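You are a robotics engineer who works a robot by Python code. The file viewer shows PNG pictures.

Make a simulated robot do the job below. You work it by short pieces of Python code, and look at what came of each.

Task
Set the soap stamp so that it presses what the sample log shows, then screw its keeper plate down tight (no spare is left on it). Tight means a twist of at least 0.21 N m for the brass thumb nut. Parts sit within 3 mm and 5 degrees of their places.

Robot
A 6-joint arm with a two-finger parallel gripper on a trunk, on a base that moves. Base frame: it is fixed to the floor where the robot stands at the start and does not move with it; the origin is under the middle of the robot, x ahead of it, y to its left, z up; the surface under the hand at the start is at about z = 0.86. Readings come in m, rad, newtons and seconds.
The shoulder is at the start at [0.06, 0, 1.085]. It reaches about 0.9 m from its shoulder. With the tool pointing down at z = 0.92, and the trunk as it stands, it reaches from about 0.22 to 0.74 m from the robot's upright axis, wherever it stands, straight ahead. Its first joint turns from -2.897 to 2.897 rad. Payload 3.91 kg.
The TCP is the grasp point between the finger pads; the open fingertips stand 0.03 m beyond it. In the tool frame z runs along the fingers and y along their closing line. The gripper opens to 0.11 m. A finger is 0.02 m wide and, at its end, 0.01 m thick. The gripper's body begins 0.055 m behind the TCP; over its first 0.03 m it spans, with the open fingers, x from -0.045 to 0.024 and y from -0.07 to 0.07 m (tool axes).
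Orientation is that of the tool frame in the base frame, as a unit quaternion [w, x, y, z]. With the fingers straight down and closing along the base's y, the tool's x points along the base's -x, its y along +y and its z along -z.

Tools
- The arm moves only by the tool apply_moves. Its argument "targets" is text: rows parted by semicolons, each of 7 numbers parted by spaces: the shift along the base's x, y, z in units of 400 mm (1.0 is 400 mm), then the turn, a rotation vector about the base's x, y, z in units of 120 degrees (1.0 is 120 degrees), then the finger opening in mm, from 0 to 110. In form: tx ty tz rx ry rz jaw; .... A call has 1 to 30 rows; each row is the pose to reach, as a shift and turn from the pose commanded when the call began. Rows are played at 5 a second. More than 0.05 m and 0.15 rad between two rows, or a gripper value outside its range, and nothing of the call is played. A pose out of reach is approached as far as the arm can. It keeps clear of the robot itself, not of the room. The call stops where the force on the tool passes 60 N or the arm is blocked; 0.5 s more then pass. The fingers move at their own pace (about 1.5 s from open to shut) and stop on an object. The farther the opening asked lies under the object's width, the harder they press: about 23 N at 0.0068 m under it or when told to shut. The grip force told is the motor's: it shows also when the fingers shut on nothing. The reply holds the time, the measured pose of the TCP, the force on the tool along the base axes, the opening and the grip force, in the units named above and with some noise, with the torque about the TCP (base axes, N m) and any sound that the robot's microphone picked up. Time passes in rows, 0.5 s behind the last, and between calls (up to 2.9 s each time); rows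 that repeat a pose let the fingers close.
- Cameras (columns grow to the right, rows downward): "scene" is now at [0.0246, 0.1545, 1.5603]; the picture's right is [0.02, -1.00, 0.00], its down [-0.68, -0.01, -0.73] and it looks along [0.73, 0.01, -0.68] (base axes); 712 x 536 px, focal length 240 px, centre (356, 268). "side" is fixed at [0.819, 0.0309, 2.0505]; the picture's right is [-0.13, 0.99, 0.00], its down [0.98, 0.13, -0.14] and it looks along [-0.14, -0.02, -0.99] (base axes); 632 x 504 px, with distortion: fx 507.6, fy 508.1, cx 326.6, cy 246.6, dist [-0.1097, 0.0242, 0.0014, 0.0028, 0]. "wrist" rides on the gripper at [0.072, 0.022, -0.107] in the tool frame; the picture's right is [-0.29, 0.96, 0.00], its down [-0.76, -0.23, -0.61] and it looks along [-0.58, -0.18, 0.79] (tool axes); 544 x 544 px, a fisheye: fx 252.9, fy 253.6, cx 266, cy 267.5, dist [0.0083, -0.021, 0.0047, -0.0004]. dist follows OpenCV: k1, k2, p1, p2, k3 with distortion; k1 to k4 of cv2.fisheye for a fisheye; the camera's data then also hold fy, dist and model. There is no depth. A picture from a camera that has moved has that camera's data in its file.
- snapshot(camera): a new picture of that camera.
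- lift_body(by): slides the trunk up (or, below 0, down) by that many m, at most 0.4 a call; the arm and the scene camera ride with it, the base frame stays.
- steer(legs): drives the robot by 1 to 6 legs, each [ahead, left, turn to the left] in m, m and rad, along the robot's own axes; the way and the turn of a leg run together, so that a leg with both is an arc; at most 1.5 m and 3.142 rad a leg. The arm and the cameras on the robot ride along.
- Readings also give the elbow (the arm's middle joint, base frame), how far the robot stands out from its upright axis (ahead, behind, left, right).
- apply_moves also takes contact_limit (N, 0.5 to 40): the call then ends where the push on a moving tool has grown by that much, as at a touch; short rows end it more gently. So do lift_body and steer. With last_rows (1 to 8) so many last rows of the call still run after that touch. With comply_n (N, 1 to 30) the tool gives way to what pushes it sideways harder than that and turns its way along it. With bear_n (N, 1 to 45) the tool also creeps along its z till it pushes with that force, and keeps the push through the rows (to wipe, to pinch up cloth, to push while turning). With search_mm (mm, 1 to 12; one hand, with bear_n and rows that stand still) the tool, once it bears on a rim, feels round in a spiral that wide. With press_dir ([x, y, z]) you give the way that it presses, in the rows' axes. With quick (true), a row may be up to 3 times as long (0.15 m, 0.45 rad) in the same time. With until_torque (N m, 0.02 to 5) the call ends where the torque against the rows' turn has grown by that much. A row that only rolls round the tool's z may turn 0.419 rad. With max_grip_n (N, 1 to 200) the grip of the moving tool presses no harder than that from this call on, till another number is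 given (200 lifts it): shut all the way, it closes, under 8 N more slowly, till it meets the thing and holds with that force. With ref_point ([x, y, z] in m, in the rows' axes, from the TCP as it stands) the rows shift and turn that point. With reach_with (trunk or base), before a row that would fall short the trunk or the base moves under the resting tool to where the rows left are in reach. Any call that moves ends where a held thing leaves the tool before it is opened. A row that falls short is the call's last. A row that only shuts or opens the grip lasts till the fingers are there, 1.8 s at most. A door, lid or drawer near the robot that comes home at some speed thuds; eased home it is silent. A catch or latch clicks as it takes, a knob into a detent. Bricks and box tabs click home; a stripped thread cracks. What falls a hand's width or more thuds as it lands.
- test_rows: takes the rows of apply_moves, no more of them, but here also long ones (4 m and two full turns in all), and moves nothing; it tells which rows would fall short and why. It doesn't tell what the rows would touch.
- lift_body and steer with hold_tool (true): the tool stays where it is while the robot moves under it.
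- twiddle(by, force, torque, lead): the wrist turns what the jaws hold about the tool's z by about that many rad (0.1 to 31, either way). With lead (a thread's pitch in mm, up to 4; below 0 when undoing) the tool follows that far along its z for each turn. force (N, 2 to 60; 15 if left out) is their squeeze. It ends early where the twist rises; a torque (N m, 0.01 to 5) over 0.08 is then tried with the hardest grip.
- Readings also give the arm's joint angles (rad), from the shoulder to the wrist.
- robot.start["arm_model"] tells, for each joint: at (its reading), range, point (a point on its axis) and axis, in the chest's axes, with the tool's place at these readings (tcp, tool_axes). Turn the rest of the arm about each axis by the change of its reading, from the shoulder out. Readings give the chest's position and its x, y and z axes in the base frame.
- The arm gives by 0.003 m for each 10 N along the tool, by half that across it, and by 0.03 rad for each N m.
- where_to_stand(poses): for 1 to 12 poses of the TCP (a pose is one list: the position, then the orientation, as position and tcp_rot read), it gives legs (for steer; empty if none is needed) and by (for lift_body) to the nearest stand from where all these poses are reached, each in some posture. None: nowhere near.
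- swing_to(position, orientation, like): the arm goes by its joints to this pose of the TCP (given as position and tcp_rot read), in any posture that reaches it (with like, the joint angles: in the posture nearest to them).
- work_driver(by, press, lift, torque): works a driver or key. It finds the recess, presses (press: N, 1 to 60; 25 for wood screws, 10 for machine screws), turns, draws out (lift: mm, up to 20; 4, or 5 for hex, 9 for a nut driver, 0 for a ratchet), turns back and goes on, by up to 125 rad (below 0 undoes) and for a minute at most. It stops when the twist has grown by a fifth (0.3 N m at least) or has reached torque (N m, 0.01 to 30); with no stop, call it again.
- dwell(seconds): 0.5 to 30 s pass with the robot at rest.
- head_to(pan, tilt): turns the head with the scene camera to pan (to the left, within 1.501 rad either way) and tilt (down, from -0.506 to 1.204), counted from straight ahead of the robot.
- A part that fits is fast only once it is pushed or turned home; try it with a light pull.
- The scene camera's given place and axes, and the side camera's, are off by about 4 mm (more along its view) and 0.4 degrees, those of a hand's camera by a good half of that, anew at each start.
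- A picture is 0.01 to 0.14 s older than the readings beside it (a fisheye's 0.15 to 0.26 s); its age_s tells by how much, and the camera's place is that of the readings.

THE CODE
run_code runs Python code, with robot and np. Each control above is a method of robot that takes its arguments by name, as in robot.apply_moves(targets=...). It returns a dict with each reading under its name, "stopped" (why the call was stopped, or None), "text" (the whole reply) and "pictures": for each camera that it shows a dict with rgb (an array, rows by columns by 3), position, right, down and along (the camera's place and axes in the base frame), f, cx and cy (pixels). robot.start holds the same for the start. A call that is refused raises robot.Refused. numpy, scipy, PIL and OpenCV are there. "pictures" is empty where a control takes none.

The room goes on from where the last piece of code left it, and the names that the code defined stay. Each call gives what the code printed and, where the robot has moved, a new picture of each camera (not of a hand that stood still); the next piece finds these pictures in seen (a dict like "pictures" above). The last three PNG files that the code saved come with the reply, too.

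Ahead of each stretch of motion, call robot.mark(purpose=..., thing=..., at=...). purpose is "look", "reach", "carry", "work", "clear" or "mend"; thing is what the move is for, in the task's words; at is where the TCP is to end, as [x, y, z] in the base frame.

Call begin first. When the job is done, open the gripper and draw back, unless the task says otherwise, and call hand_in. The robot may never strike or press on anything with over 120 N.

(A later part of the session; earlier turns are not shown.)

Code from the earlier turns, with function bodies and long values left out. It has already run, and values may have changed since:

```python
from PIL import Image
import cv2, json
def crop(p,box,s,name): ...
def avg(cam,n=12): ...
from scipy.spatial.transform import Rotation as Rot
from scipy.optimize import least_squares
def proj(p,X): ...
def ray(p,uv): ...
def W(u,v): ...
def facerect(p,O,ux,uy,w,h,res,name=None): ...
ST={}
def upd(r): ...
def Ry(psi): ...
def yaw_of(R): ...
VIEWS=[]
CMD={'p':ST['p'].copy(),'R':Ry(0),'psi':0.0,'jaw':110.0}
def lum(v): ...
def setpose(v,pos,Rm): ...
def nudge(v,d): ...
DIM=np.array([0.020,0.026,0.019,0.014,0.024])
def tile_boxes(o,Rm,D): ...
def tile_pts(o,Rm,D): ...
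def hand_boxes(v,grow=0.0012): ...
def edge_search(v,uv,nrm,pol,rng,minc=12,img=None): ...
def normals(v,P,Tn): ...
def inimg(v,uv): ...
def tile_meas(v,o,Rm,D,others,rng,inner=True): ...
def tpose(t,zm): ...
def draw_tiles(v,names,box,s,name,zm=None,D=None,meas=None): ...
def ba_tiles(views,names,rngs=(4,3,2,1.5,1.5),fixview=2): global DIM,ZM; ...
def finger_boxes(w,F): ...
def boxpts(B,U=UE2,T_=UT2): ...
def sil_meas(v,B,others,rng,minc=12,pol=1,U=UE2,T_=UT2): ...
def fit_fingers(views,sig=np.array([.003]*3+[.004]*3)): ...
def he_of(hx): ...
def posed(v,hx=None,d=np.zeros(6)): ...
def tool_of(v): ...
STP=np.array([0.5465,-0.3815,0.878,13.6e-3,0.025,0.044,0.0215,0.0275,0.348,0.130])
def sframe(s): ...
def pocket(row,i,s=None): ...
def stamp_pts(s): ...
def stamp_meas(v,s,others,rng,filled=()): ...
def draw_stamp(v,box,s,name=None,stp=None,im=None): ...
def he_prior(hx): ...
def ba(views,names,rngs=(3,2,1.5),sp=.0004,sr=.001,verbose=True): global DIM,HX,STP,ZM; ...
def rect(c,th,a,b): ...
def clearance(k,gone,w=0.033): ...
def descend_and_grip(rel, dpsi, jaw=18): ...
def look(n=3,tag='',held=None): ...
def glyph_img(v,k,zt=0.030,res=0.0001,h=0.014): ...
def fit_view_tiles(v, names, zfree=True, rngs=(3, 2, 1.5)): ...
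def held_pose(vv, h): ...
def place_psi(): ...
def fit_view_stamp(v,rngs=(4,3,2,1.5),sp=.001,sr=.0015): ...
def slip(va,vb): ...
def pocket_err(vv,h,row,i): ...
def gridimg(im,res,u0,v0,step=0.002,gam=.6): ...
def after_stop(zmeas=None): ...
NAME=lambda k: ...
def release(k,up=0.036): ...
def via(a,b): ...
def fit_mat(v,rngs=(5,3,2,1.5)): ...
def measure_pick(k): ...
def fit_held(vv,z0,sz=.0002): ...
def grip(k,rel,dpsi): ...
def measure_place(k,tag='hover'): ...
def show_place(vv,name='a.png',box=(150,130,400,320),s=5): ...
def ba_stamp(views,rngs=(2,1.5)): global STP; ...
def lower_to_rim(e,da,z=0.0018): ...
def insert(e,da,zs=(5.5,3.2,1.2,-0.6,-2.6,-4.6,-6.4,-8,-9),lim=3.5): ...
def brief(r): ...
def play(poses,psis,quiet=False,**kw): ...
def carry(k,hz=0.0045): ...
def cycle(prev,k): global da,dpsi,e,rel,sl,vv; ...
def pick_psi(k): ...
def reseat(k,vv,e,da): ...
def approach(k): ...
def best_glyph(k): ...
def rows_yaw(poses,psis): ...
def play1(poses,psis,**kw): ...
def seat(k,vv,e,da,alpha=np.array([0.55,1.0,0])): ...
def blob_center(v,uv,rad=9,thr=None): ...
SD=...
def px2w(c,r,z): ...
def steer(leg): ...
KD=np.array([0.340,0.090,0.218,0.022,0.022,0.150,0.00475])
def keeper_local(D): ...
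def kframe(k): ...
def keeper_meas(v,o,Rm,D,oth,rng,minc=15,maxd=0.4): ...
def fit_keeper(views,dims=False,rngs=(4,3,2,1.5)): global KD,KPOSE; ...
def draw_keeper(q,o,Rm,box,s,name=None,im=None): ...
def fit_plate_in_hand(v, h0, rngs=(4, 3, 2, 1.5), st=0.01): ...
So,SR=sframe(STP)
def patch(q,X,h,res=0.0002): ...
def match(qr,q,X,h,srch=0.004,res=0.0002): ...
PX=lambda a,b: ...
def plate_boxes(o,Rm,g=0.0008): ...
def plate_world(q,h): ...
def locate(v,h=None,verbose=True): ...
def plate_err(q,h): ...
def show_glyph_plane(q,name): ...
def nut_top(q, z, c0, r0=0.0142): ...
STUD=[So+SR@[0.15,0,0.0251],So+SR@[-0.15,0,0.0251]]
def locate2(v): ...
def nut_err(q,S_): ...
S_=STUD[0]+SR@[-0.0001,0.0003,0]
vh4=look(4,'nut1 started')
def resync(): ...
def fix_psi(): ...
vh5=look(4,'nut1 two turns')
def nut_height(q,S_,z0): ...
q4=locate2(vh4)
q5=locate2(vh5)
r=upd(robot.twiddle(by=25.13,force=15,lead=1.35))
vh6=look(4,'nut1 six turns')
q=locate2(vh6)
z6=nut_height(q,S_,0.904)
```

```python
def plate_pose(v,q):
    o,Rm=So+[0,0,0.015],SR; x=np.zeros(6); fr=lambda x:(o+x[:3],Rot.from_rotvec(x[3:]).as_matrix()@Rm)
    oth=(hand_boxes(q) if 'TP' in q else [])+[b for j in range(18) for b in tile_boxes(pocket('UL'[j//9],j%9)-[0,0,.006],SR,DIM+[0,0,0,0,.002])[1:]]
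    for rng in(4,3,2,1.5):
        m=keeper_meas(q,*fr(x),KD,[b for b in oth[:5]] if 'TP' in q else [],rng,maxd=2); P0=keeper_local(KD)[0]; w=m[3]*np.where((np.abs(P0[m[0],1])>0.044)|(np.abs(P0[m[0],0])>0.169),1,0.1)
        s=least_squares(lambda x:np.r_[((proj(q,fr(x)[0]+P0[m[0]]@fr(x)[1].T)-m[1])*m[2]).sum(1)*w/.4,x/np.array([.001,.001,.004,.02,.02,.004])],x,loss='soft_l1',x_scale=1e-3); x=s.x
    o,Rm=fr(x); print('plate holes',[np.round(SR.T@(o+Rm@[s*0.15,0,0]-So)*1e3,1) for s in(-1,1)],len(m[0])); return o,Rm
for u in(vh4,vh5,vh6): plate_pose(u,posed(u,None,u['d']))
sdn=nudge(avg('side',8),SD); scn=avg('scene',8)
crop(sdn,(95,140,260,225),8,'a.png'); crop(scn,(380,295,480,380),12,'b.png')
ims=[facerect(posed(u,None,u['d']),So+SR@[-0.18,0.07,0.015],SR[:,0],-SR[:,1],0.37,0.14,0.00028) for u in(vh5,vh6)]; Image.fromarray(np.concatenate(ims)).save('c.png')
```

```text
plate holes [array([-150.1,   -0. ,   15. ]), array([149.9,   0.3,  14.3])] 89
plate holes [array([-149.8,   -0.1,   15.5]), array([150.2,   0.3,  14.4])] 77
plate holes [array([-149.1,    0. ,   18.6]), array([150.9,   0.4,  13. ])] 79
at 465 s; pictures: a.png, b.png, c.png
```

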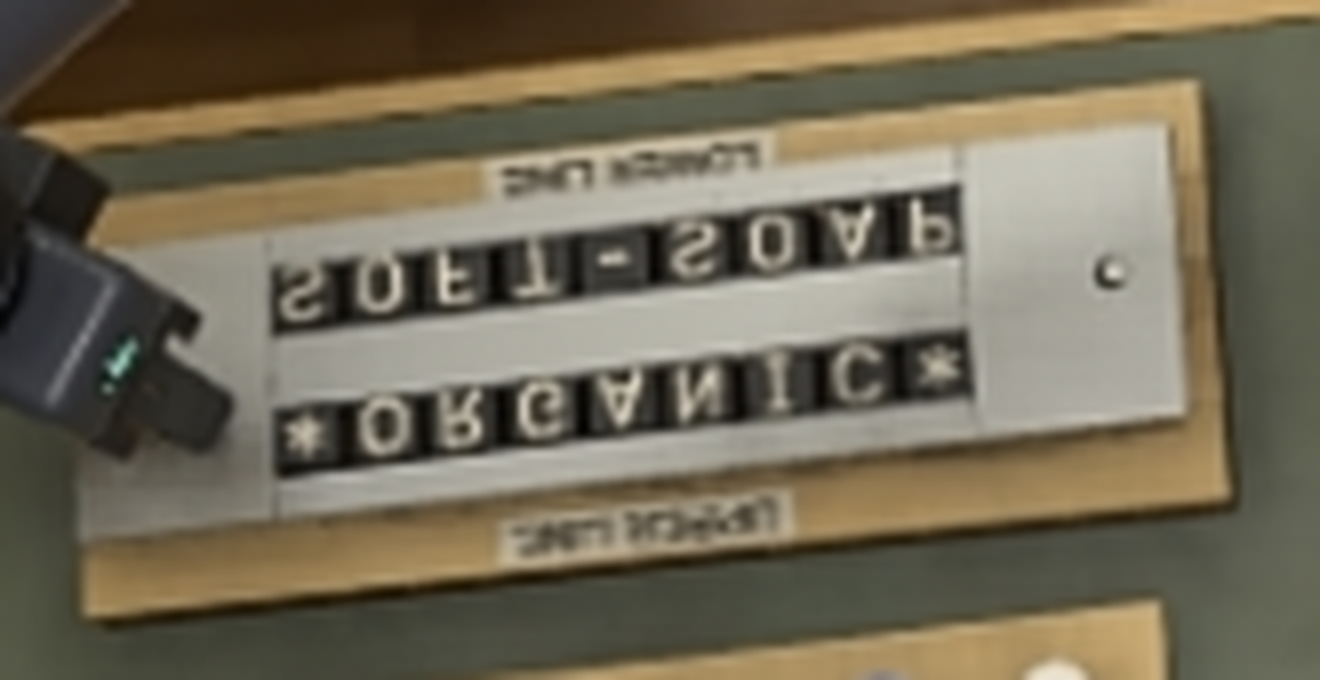

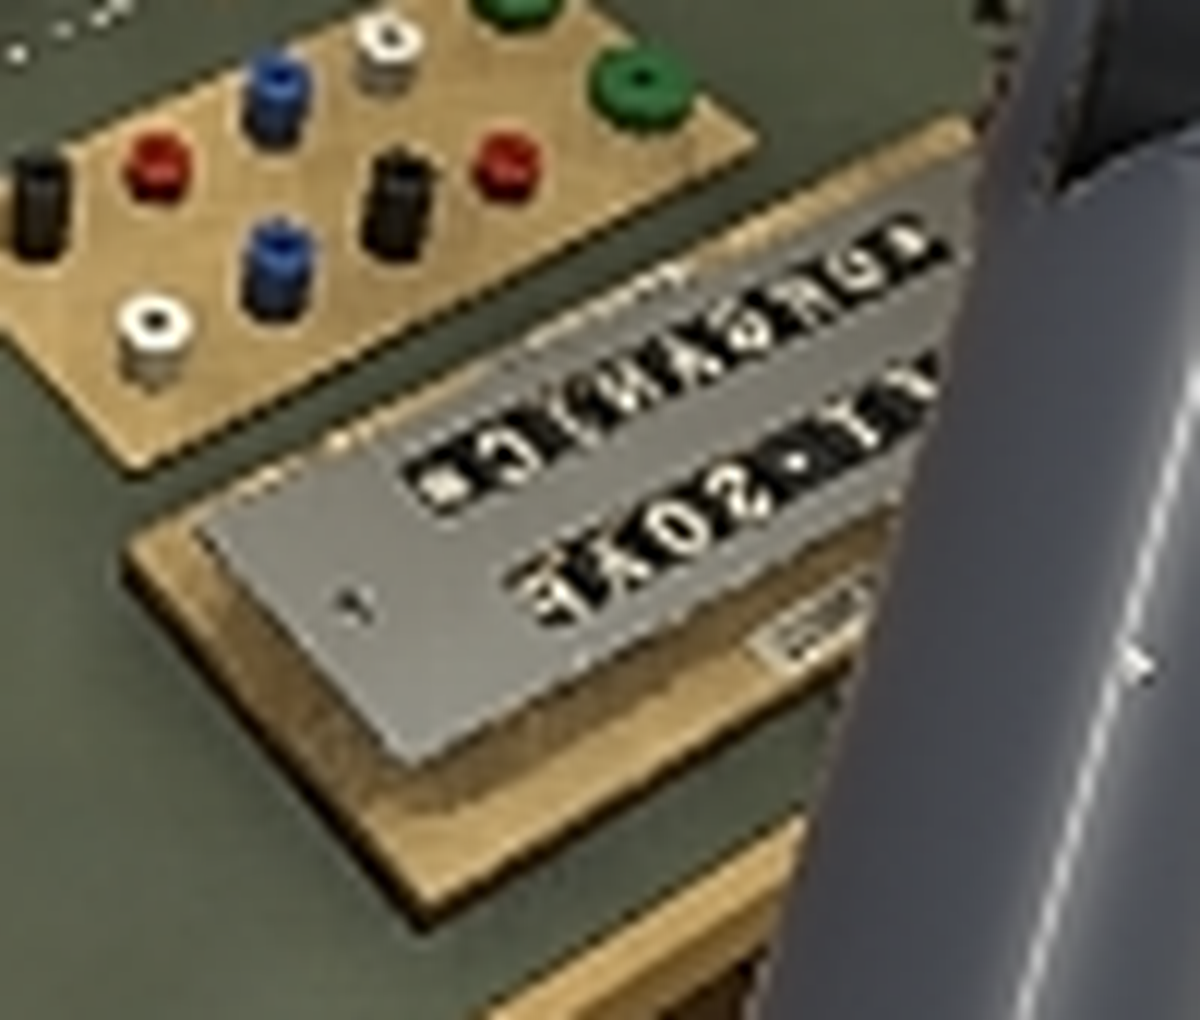

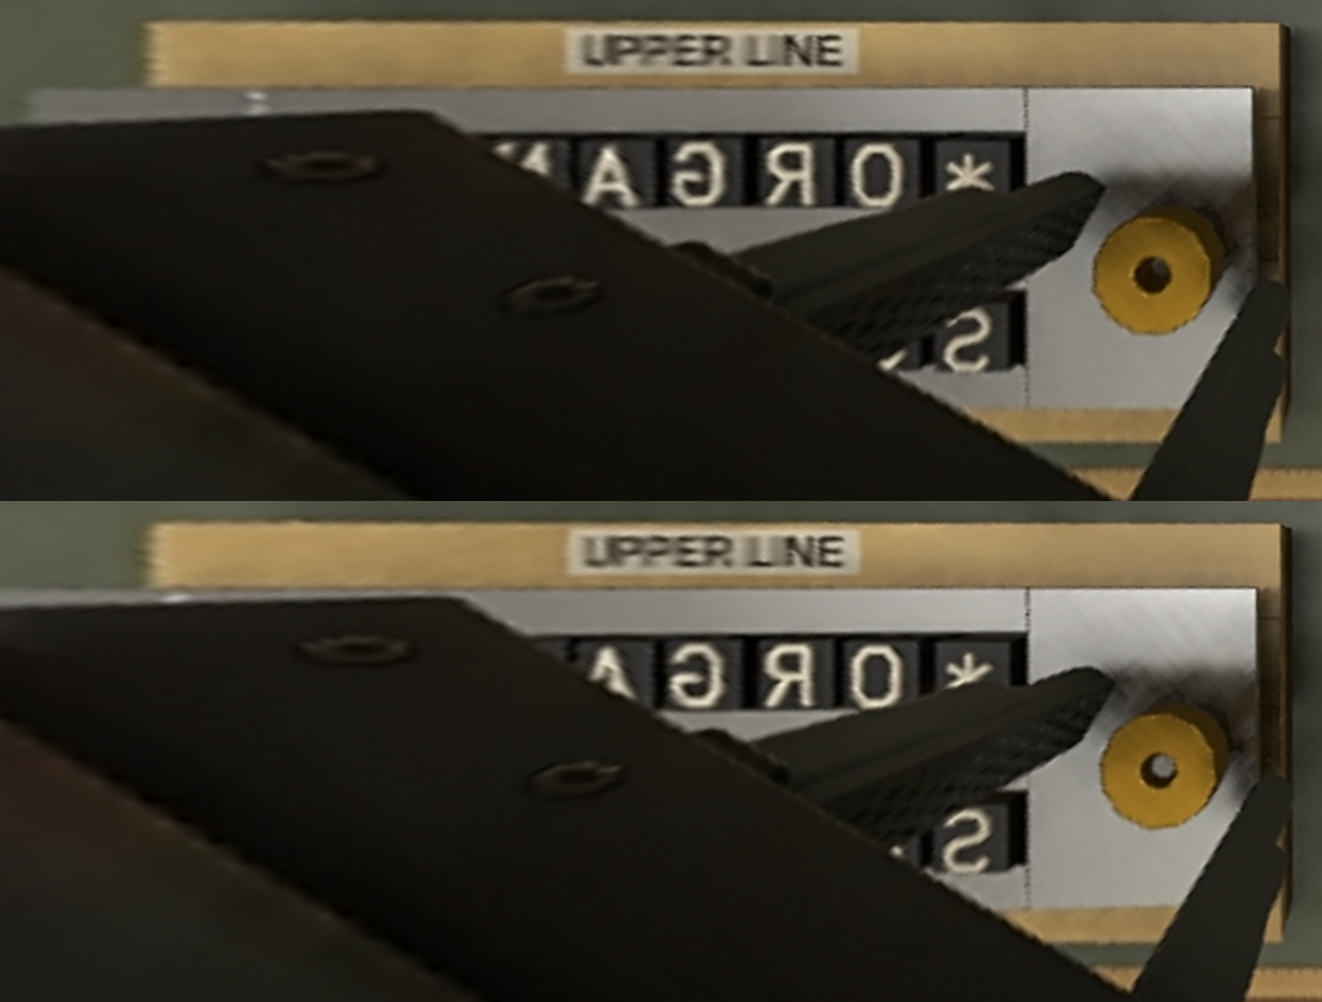

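```python
robot.mark(purpose="mend",thing="brass thumb nut",at=[S_[0],S_[1],0.9295])
q=posed(vh6,None,vh6['d']); CMD['R']=ST['R']; CMD['p']=q['TP'].copy()
def recentre(S_,ztop,dz=0.0225):
    tgt=np.r_[S_[:2],ztop+dz]-Ry(CMD['psi']).apply([0,-0.00035,0])
    return play([(tgt,Ry(CMD['psi']),CMD['jaw'])],[CMD['psi']])
CMD['jaw']=45.4
r=recentre(S_,z6,0.0218)
r=upd(robot.twiddle(by=-8.9,force=15,lead=-1.35)); print(r['text'])
resync(); fix_psi()
vh7=look(4,'nut1 backed'); q=locate2(vh7); z7=nut_height(q,S_,0.907); plate_pose(vh7,q)
ims=[facerect(posed(u,None,u['d']),So+SR@[-0.18,0.07,0.015],SR[:,0],-SR[:,1],0.37,0.14,0.00028) for u in(vh5,vh7)]; Image.fromarray(np.concatenate(ims)).save('c.png')
scn=avg('scene',8); crop(scn,(380,295,480,380),12,'b.png')
```

```text
t 465.6 p [0.5837, -0.5249, 0.9274] yaw 162.6 lean [ 0.21 -0.15] F [-0.4, 0.4, 0.7] T [-0.01, -0.02, 0.01] w 0.0454 gf 0.0 stop 
time_s: 500.6
position: [0.5841, -0.5269, 0.929]
tcp_rot: [-0.003, 0.403, 0.915, 0.002]
wrist_force: [-0.3, -0.5, -0.2]
mean force: [0.23, 0.02, -0.13]
ft_torque: [-0.01, -0.03, 0.03]
gripper_width: 0.0453
finger_force: 0.1
joint angles: [0.805, 1.258, 0.0, 0.497, 0.002, 1.393, 0.024]
elbow: [0.3586, -0.2949, 1.2257]
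trunk travel left (down, up): [-0.525, 0.065]
robot x, y, heading: [0.0631, -0.0538, 0.001]
stands out: [0.577, 0.296, 0.296, 0.533]
chest position: [0.065, -0.0508, 1.0849]
chest axes: [[1.0, 0.0014, -0.0009], [-0.0014, 1.0, 0.0008], [0.0009, -0.0008, 1.0]]
head pan, tilt: [-0.3, 0.62]
fingers rolled: -8.901
strokes: 4
d [-0.31  0.8  -0.66  0.48  0.47  2.03] sd [0.11 0.09 0.12] edge pts 28 marks ['red', 'green', 'labelU', 'labelU', 'labelU', 'labelL', 'labelL'] med 0.36 tc [-0.3  0.8 -0.7]
nut top over board 30.75 mm side miss 0.37 r 14.63 in tool [-0.3 -0.1 19.9] vertex 1.4
plate holes [array([-148.7,    1.4,   20. ]), array([151.2,   0.3,  14.2])] 127
at 501 s; pictures: scene, wrist, side, c.png, b.png
```

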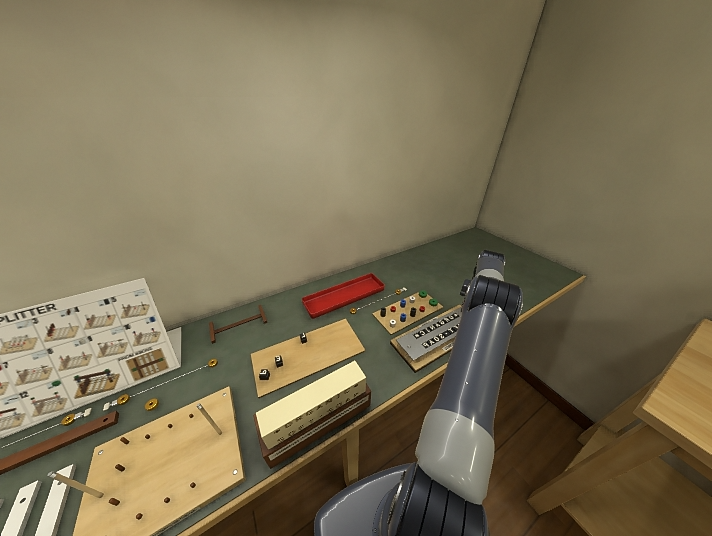

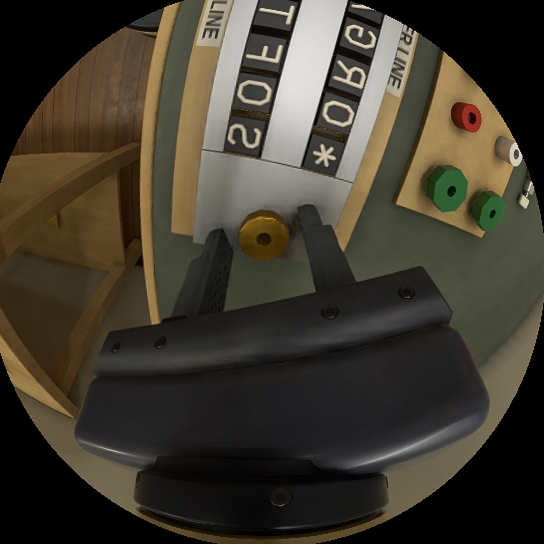

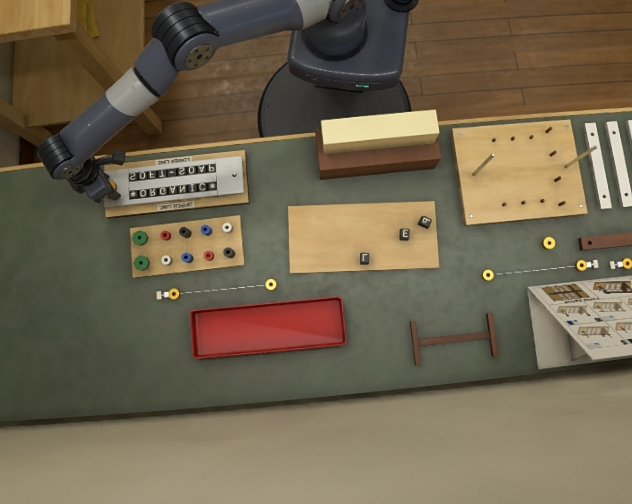

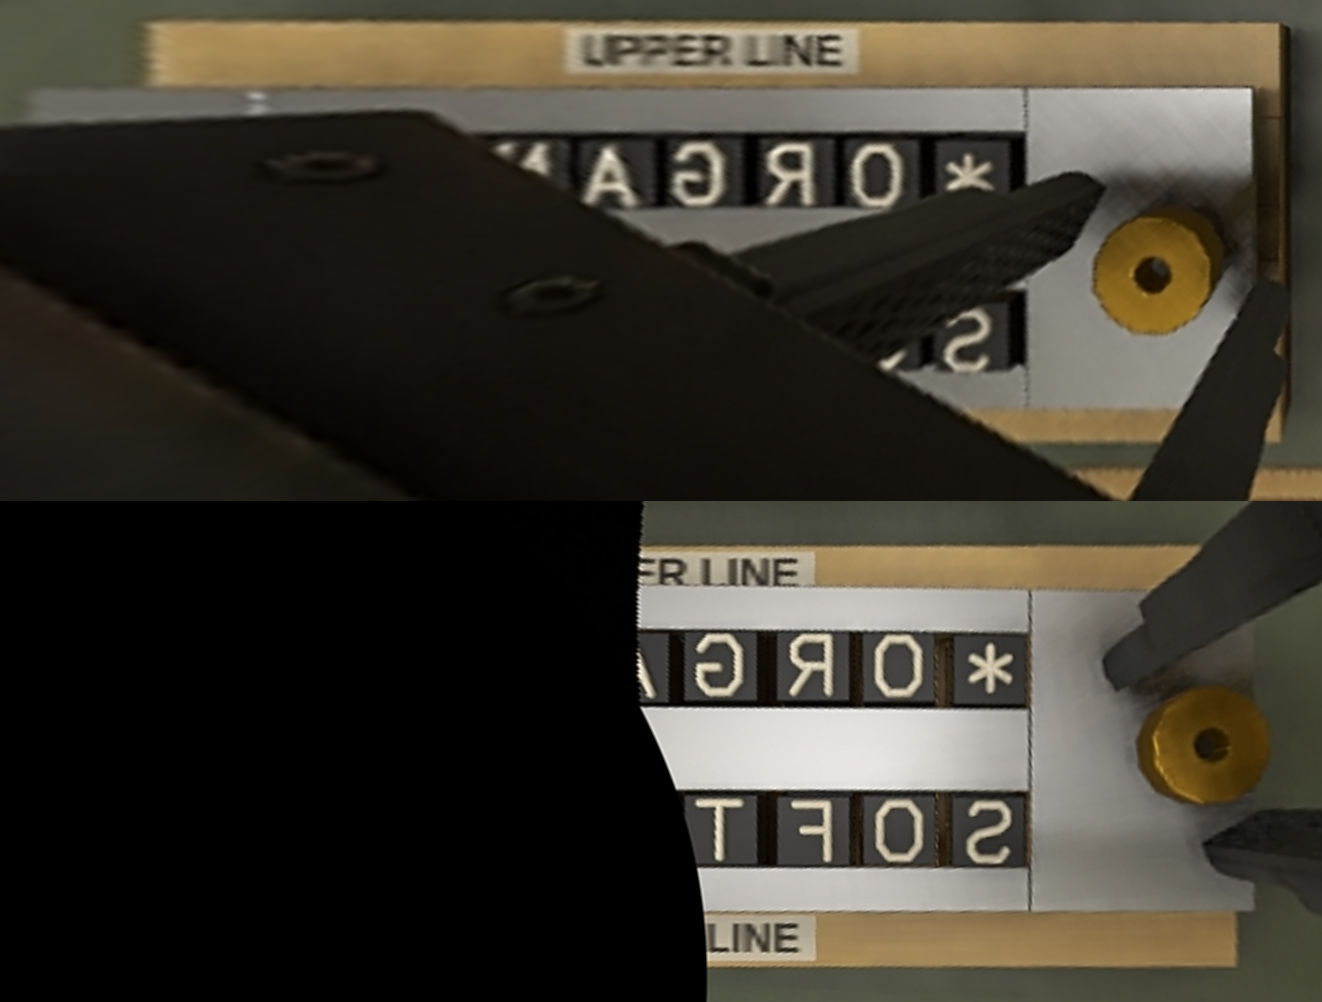

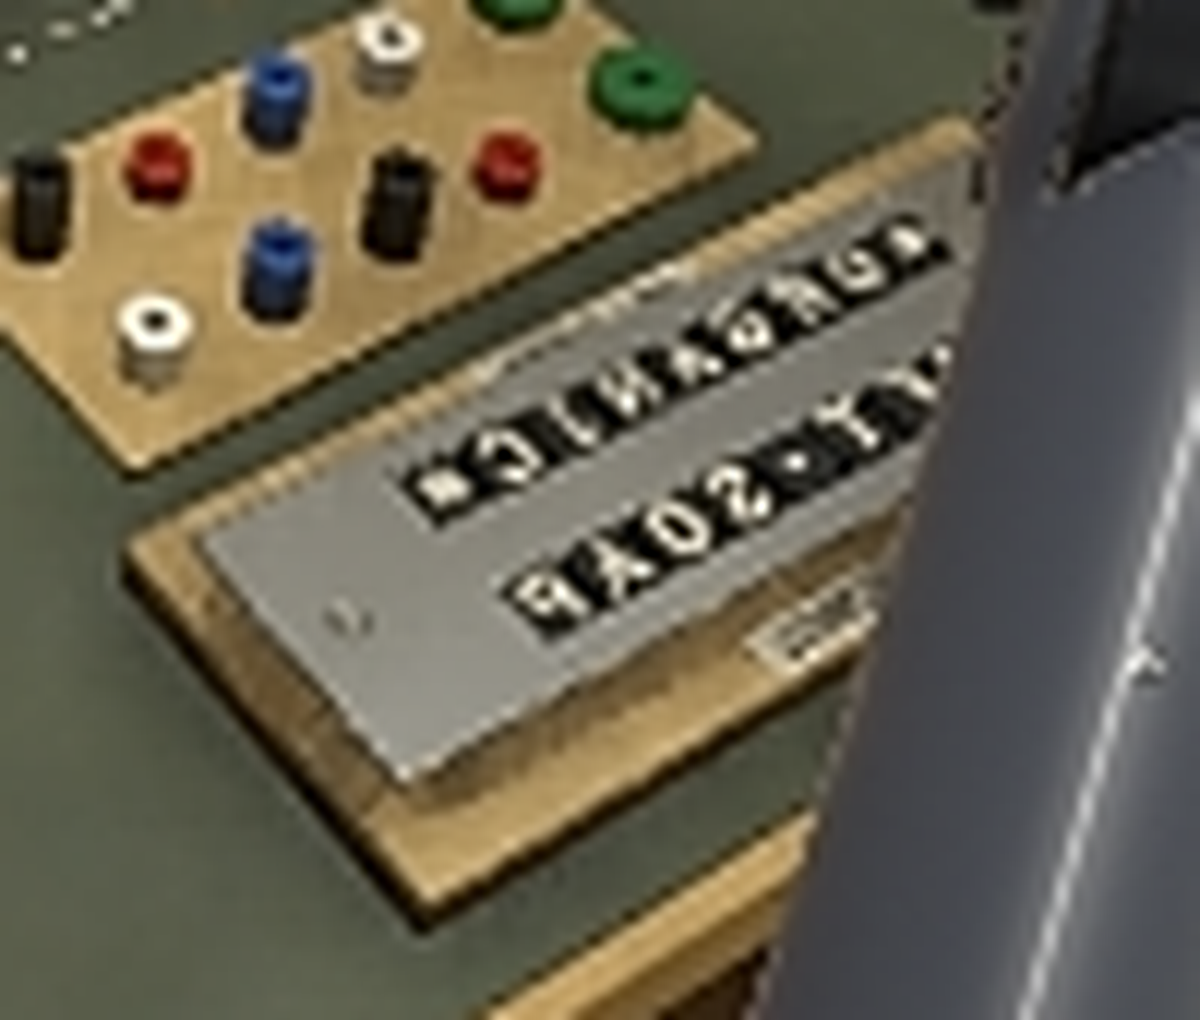

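```python
import inspect
sc=avg('scene',10); sd=avg('side',10); wv=look(4,'tilt')
print(proj(sc,np.array([STUD[1],STUD[0]])), proj(sd,np.array([STUD[1],STUD[0]])))
u=proj(sc,np.array([STUD[1],STUD[0]]))
crop(sc,(int(u[:,0].min()-30),int(u[:,1].min()-45),int(u[:,0].max()+40),int(u[:,1].max()+35)),6,'a.png')
u=proj(sd,np.array([STUD[1],STUD[0]]))
crop(sd,(int(u[:,0].min()-35),int(u[:,1].min()-45),int(u[:,0].max()+35),int(u[:,1].max()+45)),6,'b.png')
crop(wv,(0,0,544,544),2,'c.png')
print(ST['r']['text'])
```

```text
[[407.885  345.2778]
 [468.6905 311.587 ]] [[232.1587 174.6574]
 [108.4269 188.178 ]]
time_s: 500.6
position: [0.5841, -0.5269, 0.929]
tcp_rot: [-0.003, 0.403, 0.915, 0.002]
wrist_force: [-0.3, -0.5, -0.2]
mean force: [0.23, 0.02, -0.13]
ft_torque: [-0.01, -0.03, 0.03]
gripper_width: 0.0453
finger_force: 0.1
joint angles: [0.805, 1.258, 0.0, 0.497, 0.002, 1.393, 0.024]
elbow: [0.3586, -0.2949, 1.2257]
trunk travel left (down, up): [-0.525, 0.065]
robot x, y, heading: [0.0631, -0.0538, 0.001]
stands out: [0.577, 0.296, 0.296, 0.533]
chest position: [0.065, -0.0508, 1.0849]
chest axes: [[1.0, 0.0014, -0.0009], [-0.0014, 1.0, 0.0008], [0.0009, -0.0008, 1.0]]
head pan, tilt: [-0.3, 0.62]
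fingers rolled: -8.901
strokes: 4
at 501 s; pictures: a.png, b.png, c.png
```

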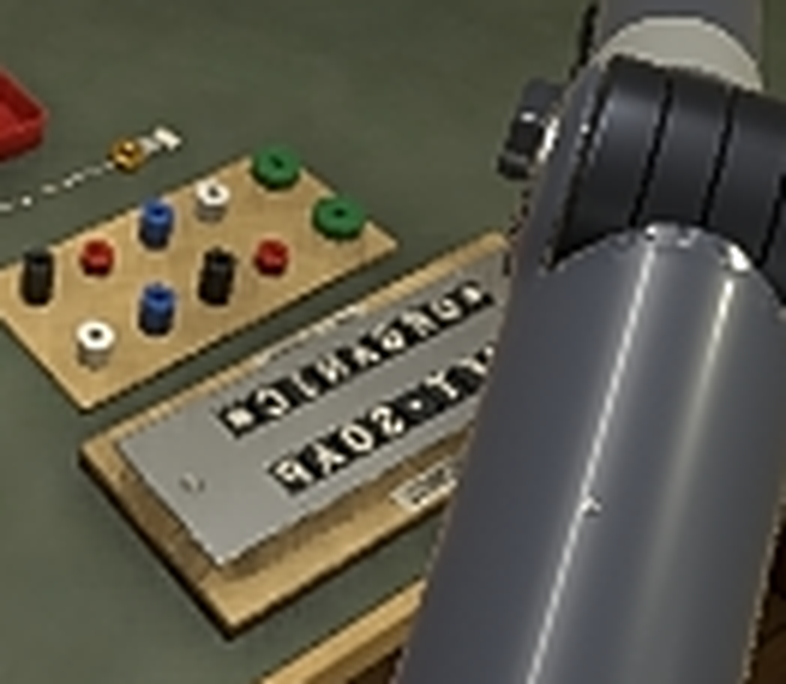

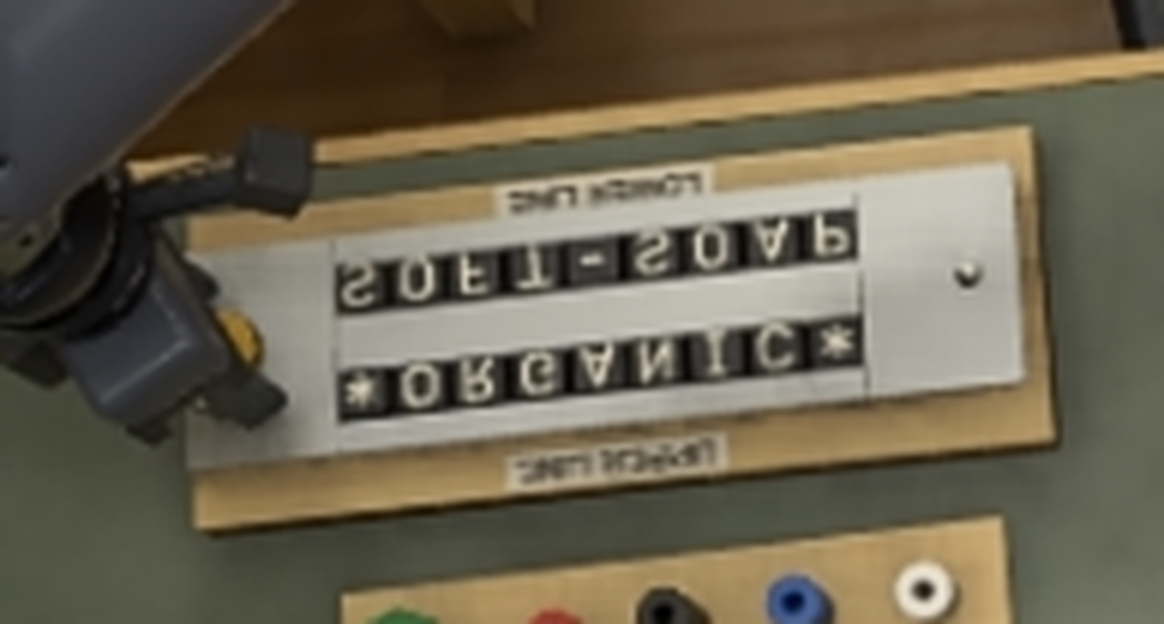

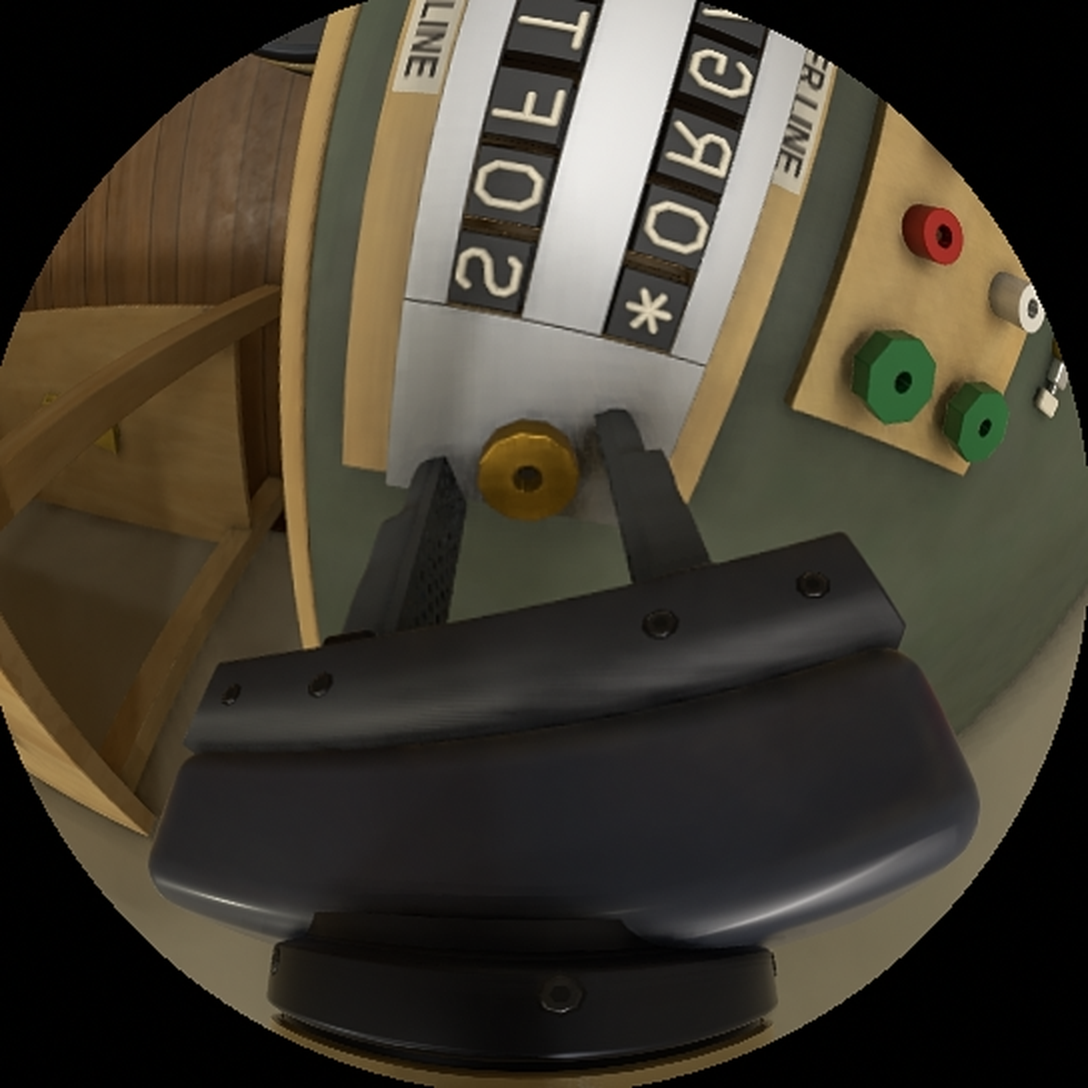

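```python
Image.fromarray(cv2.resize(sc['rgb'],None,fx=2,fy=2,interpolation=cv2.INTER_CUBIC)).save('a.png')
sc=avg('scene',30)
crop(sc,(385,315,455,375),14,'b.png')
print(KD,STP,DIM)
print([ (i,v['tag']) for i,v in enumerate(VIEWS)][-20:])
```

```text
[0.3404 0.0899 0.2144 0.0213 0.0221 0.15   0.0046] [ 0.5491 -0.3804  0.8777  0.0134  0.024   0.044   0.0212  0.0272  0.3501  0.13  ] [0.0195 0.0254 0.0186 0.0179 0.0266]
[(85, 'hover U0'), (86, 'seated U0'), (87, 'released *a'), (88, 'keeper far'), (89, 'keeper hover'), (90, 'keeper gripped'), (91, 'keeper lifted'), (92, 'plate hover'), (93, 'plate down'), (94, 'plate released'), (95, 'nut1 hover'), (96, 'nut1 gripped'), (97, 'nut1 over stud'), (98, 'nut1 at stud'), (99, 'nut1 on stud'), (100, 'nut1 started'), (101, 'nut1 two turns'), (102, 'nut1 six turns'), (103, 'nut1 backed'), (104, 'tilt')]
at 501 s; pictures: a.png, b.png
```

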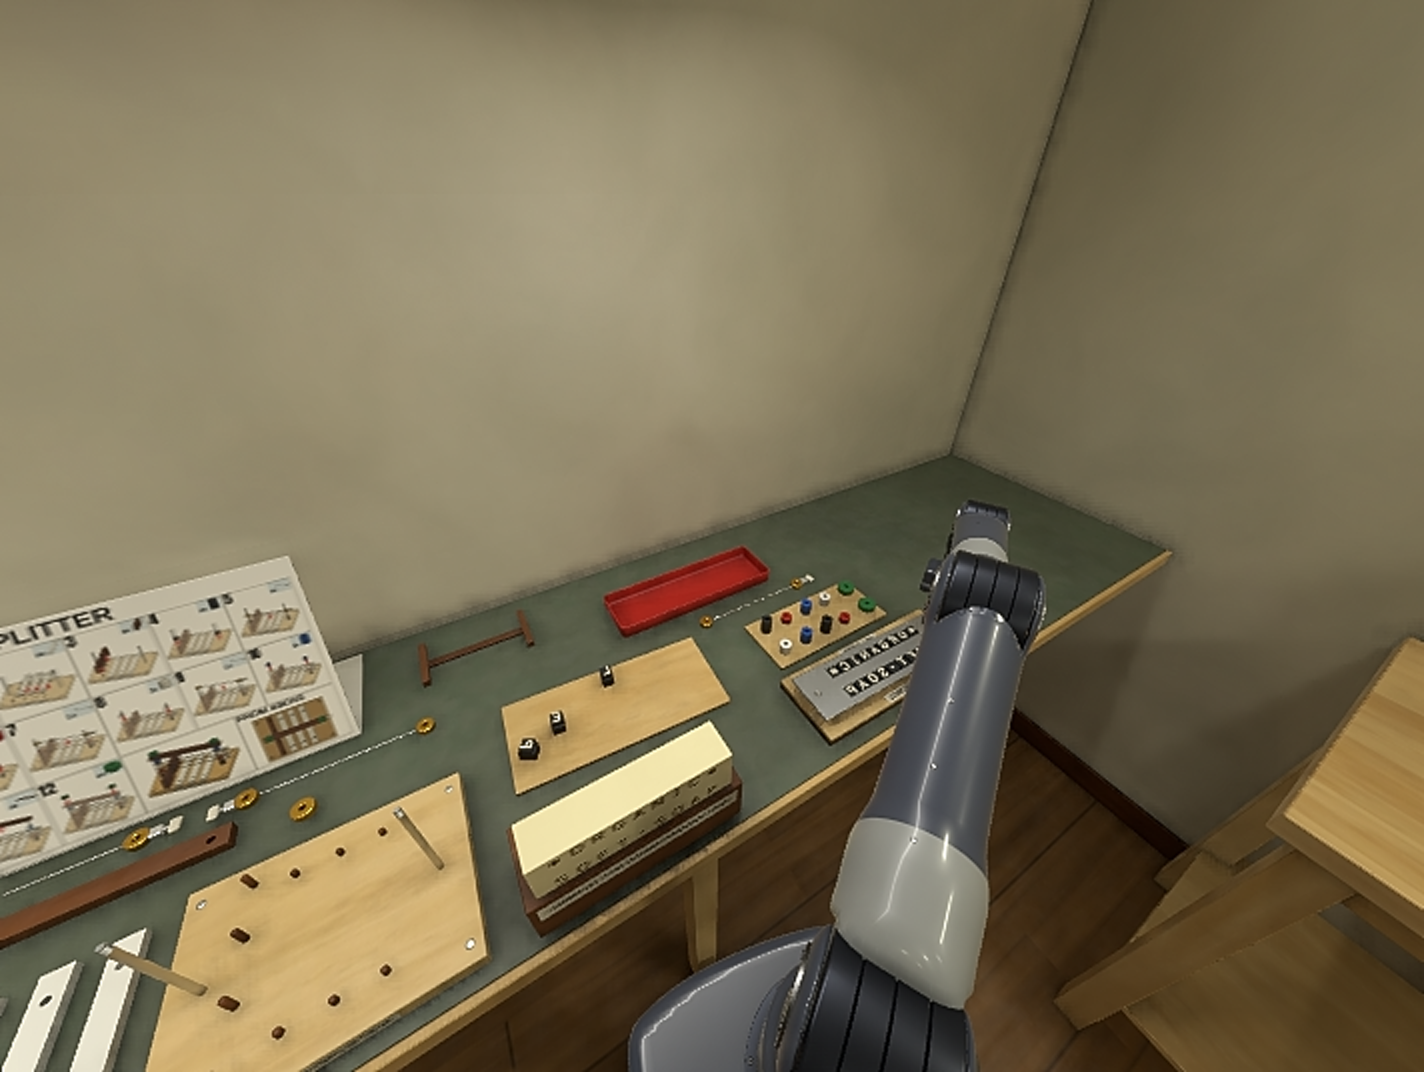

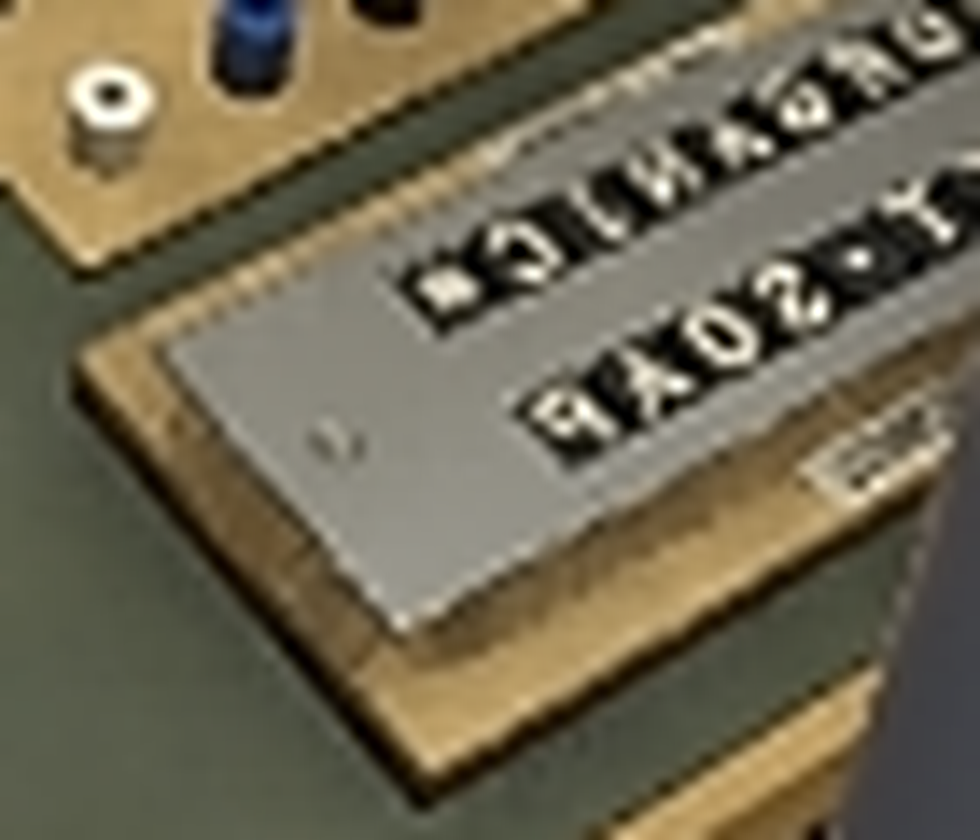

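```python
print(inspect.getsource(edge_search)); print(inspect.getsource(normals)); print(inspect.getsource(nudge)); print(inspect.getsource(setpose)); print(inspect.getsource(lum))
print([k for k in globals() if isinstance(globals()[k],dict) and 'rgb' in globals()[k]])
wv=look(16,'tilt2')
crop(wv,(225,195,305,275),12,'a.png')
crop(wv,(180,0,400,200),5,'b.png')
```

```text
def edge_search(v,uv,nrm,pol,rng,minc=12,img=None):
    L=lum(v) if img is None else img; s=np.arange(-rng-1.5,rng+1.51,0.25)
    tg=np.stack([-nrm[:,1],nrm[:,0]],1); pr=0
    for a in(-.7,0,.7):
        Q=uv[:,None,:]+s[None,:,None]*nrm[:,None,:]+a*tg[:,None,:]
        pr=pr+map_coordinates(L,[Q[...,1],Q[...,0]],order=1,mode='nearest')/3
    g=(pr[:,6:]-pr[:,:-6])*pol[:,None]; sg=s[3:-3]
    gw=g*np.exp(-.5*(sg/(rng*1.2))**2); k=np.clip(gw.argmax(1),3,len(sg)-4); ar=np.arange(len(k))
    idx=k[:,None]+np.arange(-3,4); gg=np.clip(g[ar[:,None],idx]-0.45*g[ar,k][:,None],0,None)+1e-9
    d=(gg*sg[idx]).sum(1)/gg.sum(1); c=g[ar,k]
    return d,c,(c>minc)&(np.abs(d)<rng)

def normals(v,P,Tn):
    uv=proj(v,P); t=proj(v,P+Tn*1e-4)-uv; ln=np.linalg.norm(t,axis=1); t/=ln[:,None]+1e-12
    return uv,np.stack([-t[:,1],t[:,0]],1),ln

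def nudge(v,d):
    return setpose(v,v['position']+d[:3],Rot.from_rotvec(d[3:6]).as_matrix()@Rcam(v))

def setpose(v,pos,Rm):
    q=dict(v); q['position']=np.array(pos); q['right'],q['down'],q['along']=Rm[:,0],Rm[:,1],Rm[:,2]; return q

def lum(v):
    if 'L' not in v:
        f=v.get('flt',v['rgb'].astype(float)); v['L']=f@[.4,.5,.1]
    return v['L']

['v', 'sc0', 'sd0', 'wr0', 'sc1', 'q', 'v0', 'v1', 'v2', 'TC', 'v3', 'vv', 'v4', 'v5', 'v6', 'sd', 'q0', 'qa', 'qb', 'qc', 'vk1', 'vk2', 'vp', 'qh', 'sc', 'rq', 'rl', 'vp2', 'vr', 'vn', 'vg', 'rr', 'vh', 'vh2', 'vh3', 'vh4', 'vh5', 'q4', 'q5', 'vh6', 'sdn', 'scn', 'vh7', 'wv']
at 501 s; pictures: a.png, b.png
```

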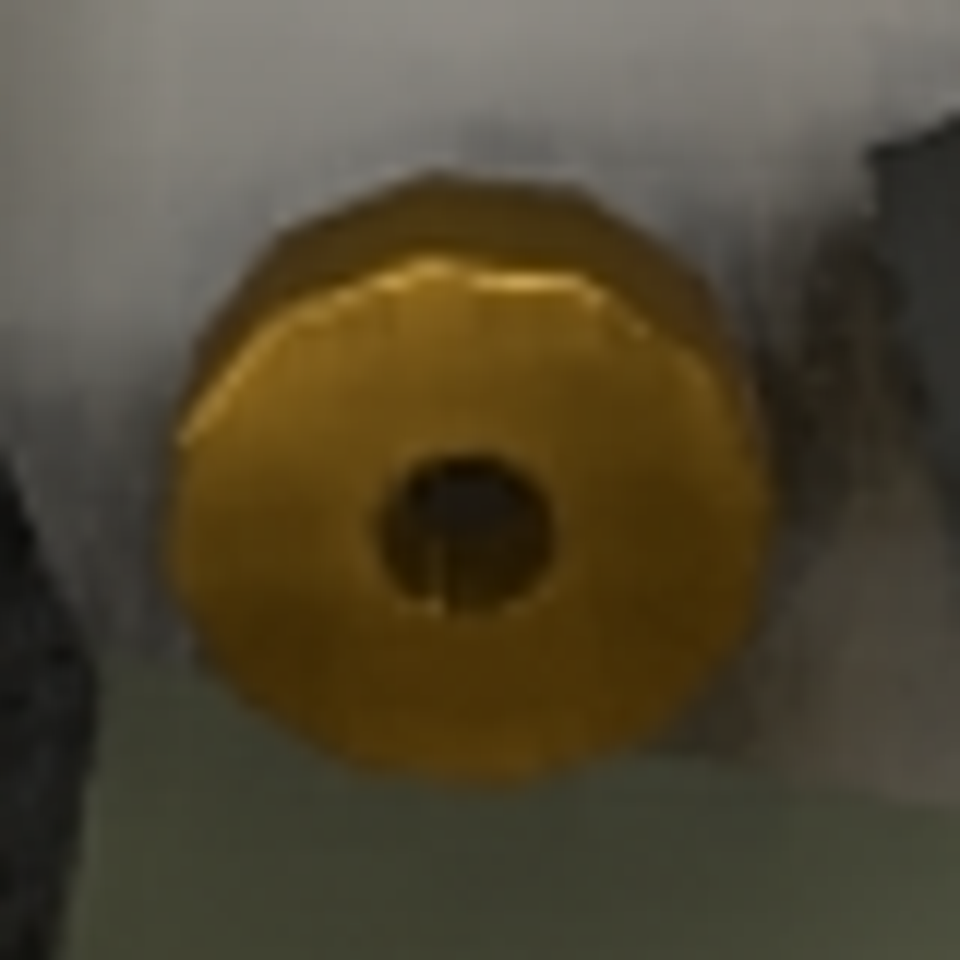

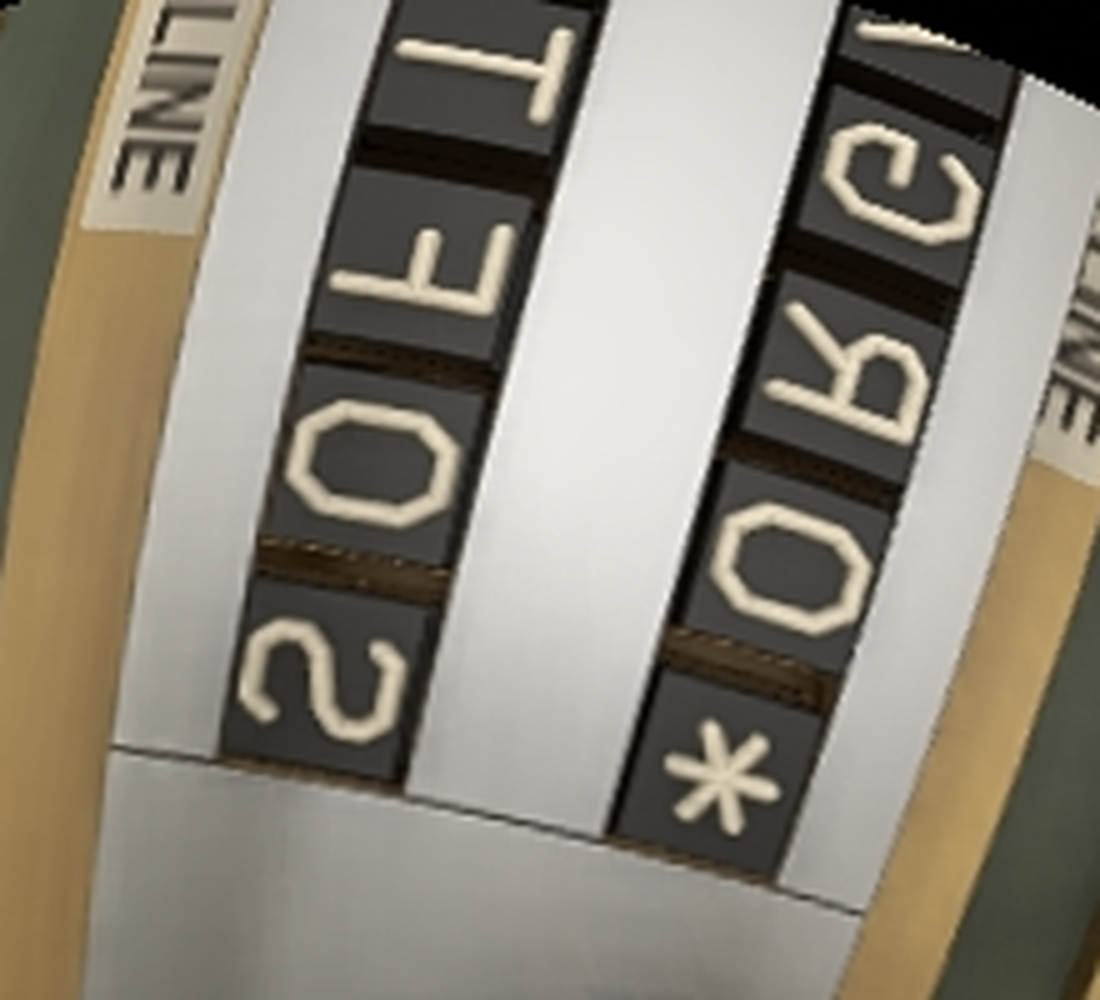

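```python
def board_fit(v):
    # small camera correction from the board's outline (far edge, left end, bottom edges) 
    d=np.zeros(6); H=So[2]-0.8600
    P=[];Tn=[];N=[];pol=[]
    for t in np.linspace(-.17,-.02,30): P.append([t,.065,0]);Tn.append([1,0,0]);N.append([0,1,0])
    for t in np.linspace(-.06,.06,20): P.append([-.175,t,0]);Tn.append([0,1,0]);N.append([-1,0,0])
    for t in np.linspace(-.17,-.05,24): P.append([t,-.065,0]);Tn.append([1,0,0]);N.append([0,-1,0])
    P=So+np.array(P)@SR.T;Tn=np.array(Tn,float)@SR.T;N=np.array(N,float)@SR.T
    for rng in(3,2,1.5):
        q=nudge(v,d); uv,n,ln=normals(q,P,Tn); sg=-np.sign(((proj(q,P+N*1e-4)-uv)*n).sum(1)); dd,c,g=edge_search(q,uv,n,sg,rng,minc=15); qq=uv+n*dd[:,None]
        s=least_squares(lambda d:np.r_[((proj(nudge(v,d),P[g])-qq[g])*n[g]).sum(1)/.2,d/np.array([.004]*3+[.007]*3)],d,loss='soft_l1',x_scale=1e-3); d=s.x
    print('cam',np.round(d*1e3,1),g.sum(),np.median(np.abs(s.fun)))
    return nudge(v,d)
def overlay(q,box,s,name,polys):
    im=np.array(Image.fromarray(q['rgb']).crop(box).resize(((box[2]-box[0])*s,(box[3]-box[1])*s),Image.BICUBIC))
    for P,col in polys:
        u=(proj(q,np.array(P))-box[:2]+.5)*s
        cv2.polylines(im,[np.round(u*16).astype(np.int32)],False,col,1,cv2.LINE_AA,4)
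    Image.fromarray(im).save(name)
def plate_poly(rise):
    L=np.array([[.05,.045],[-.1702,.045],[-.1702,-.045],[.05,-.045]]); z=.0149+rise*(.106-L[:,0])/.256
    return So+np.c_[L,z]@SR.T
print(SR)
a=np.linspace(0,2*np.pi,30); ring=lambda c,r:np.array(c)+np.c_[r*np.cos(a),r*np.sin(a),0*a]
for v,nm in((sc,'a.png'),(scn,'b.png')):
    v.pop('L',None); q=board_fit(v); u=proj(q,STUD[1])[0].astype(int)
    B=So+np.array([[.05,.065,0],[-.175,.065,0],[-.175,-.065,0],[.05,-.065,0]])@SR.T
    overlay(q,(u[0]-24,u[1]-28,u[0]+36,u[1]+30),18,nm,[(B,(0,255,255)),(plate_poly(0),(0,255,0)),(plate_poly(.01),(255,0,0)),(ring(STUD[1],.004),(0,0,255))])
```

```text
[[ 0.232   0.9727  0.    ]
 [-0.9727  0.232  -0.    ]
 [-0.      0.      1.    ]]
cam [11.5 -3.4 -9.9 -3.3  3.4  2.6] 74 0.3554220397982896
cam [11.5 -3.4 -9.9 -3.3  3.4  2.6] 74 0.35495475730585047
at 501 s; pictures: a.png, b.png
```

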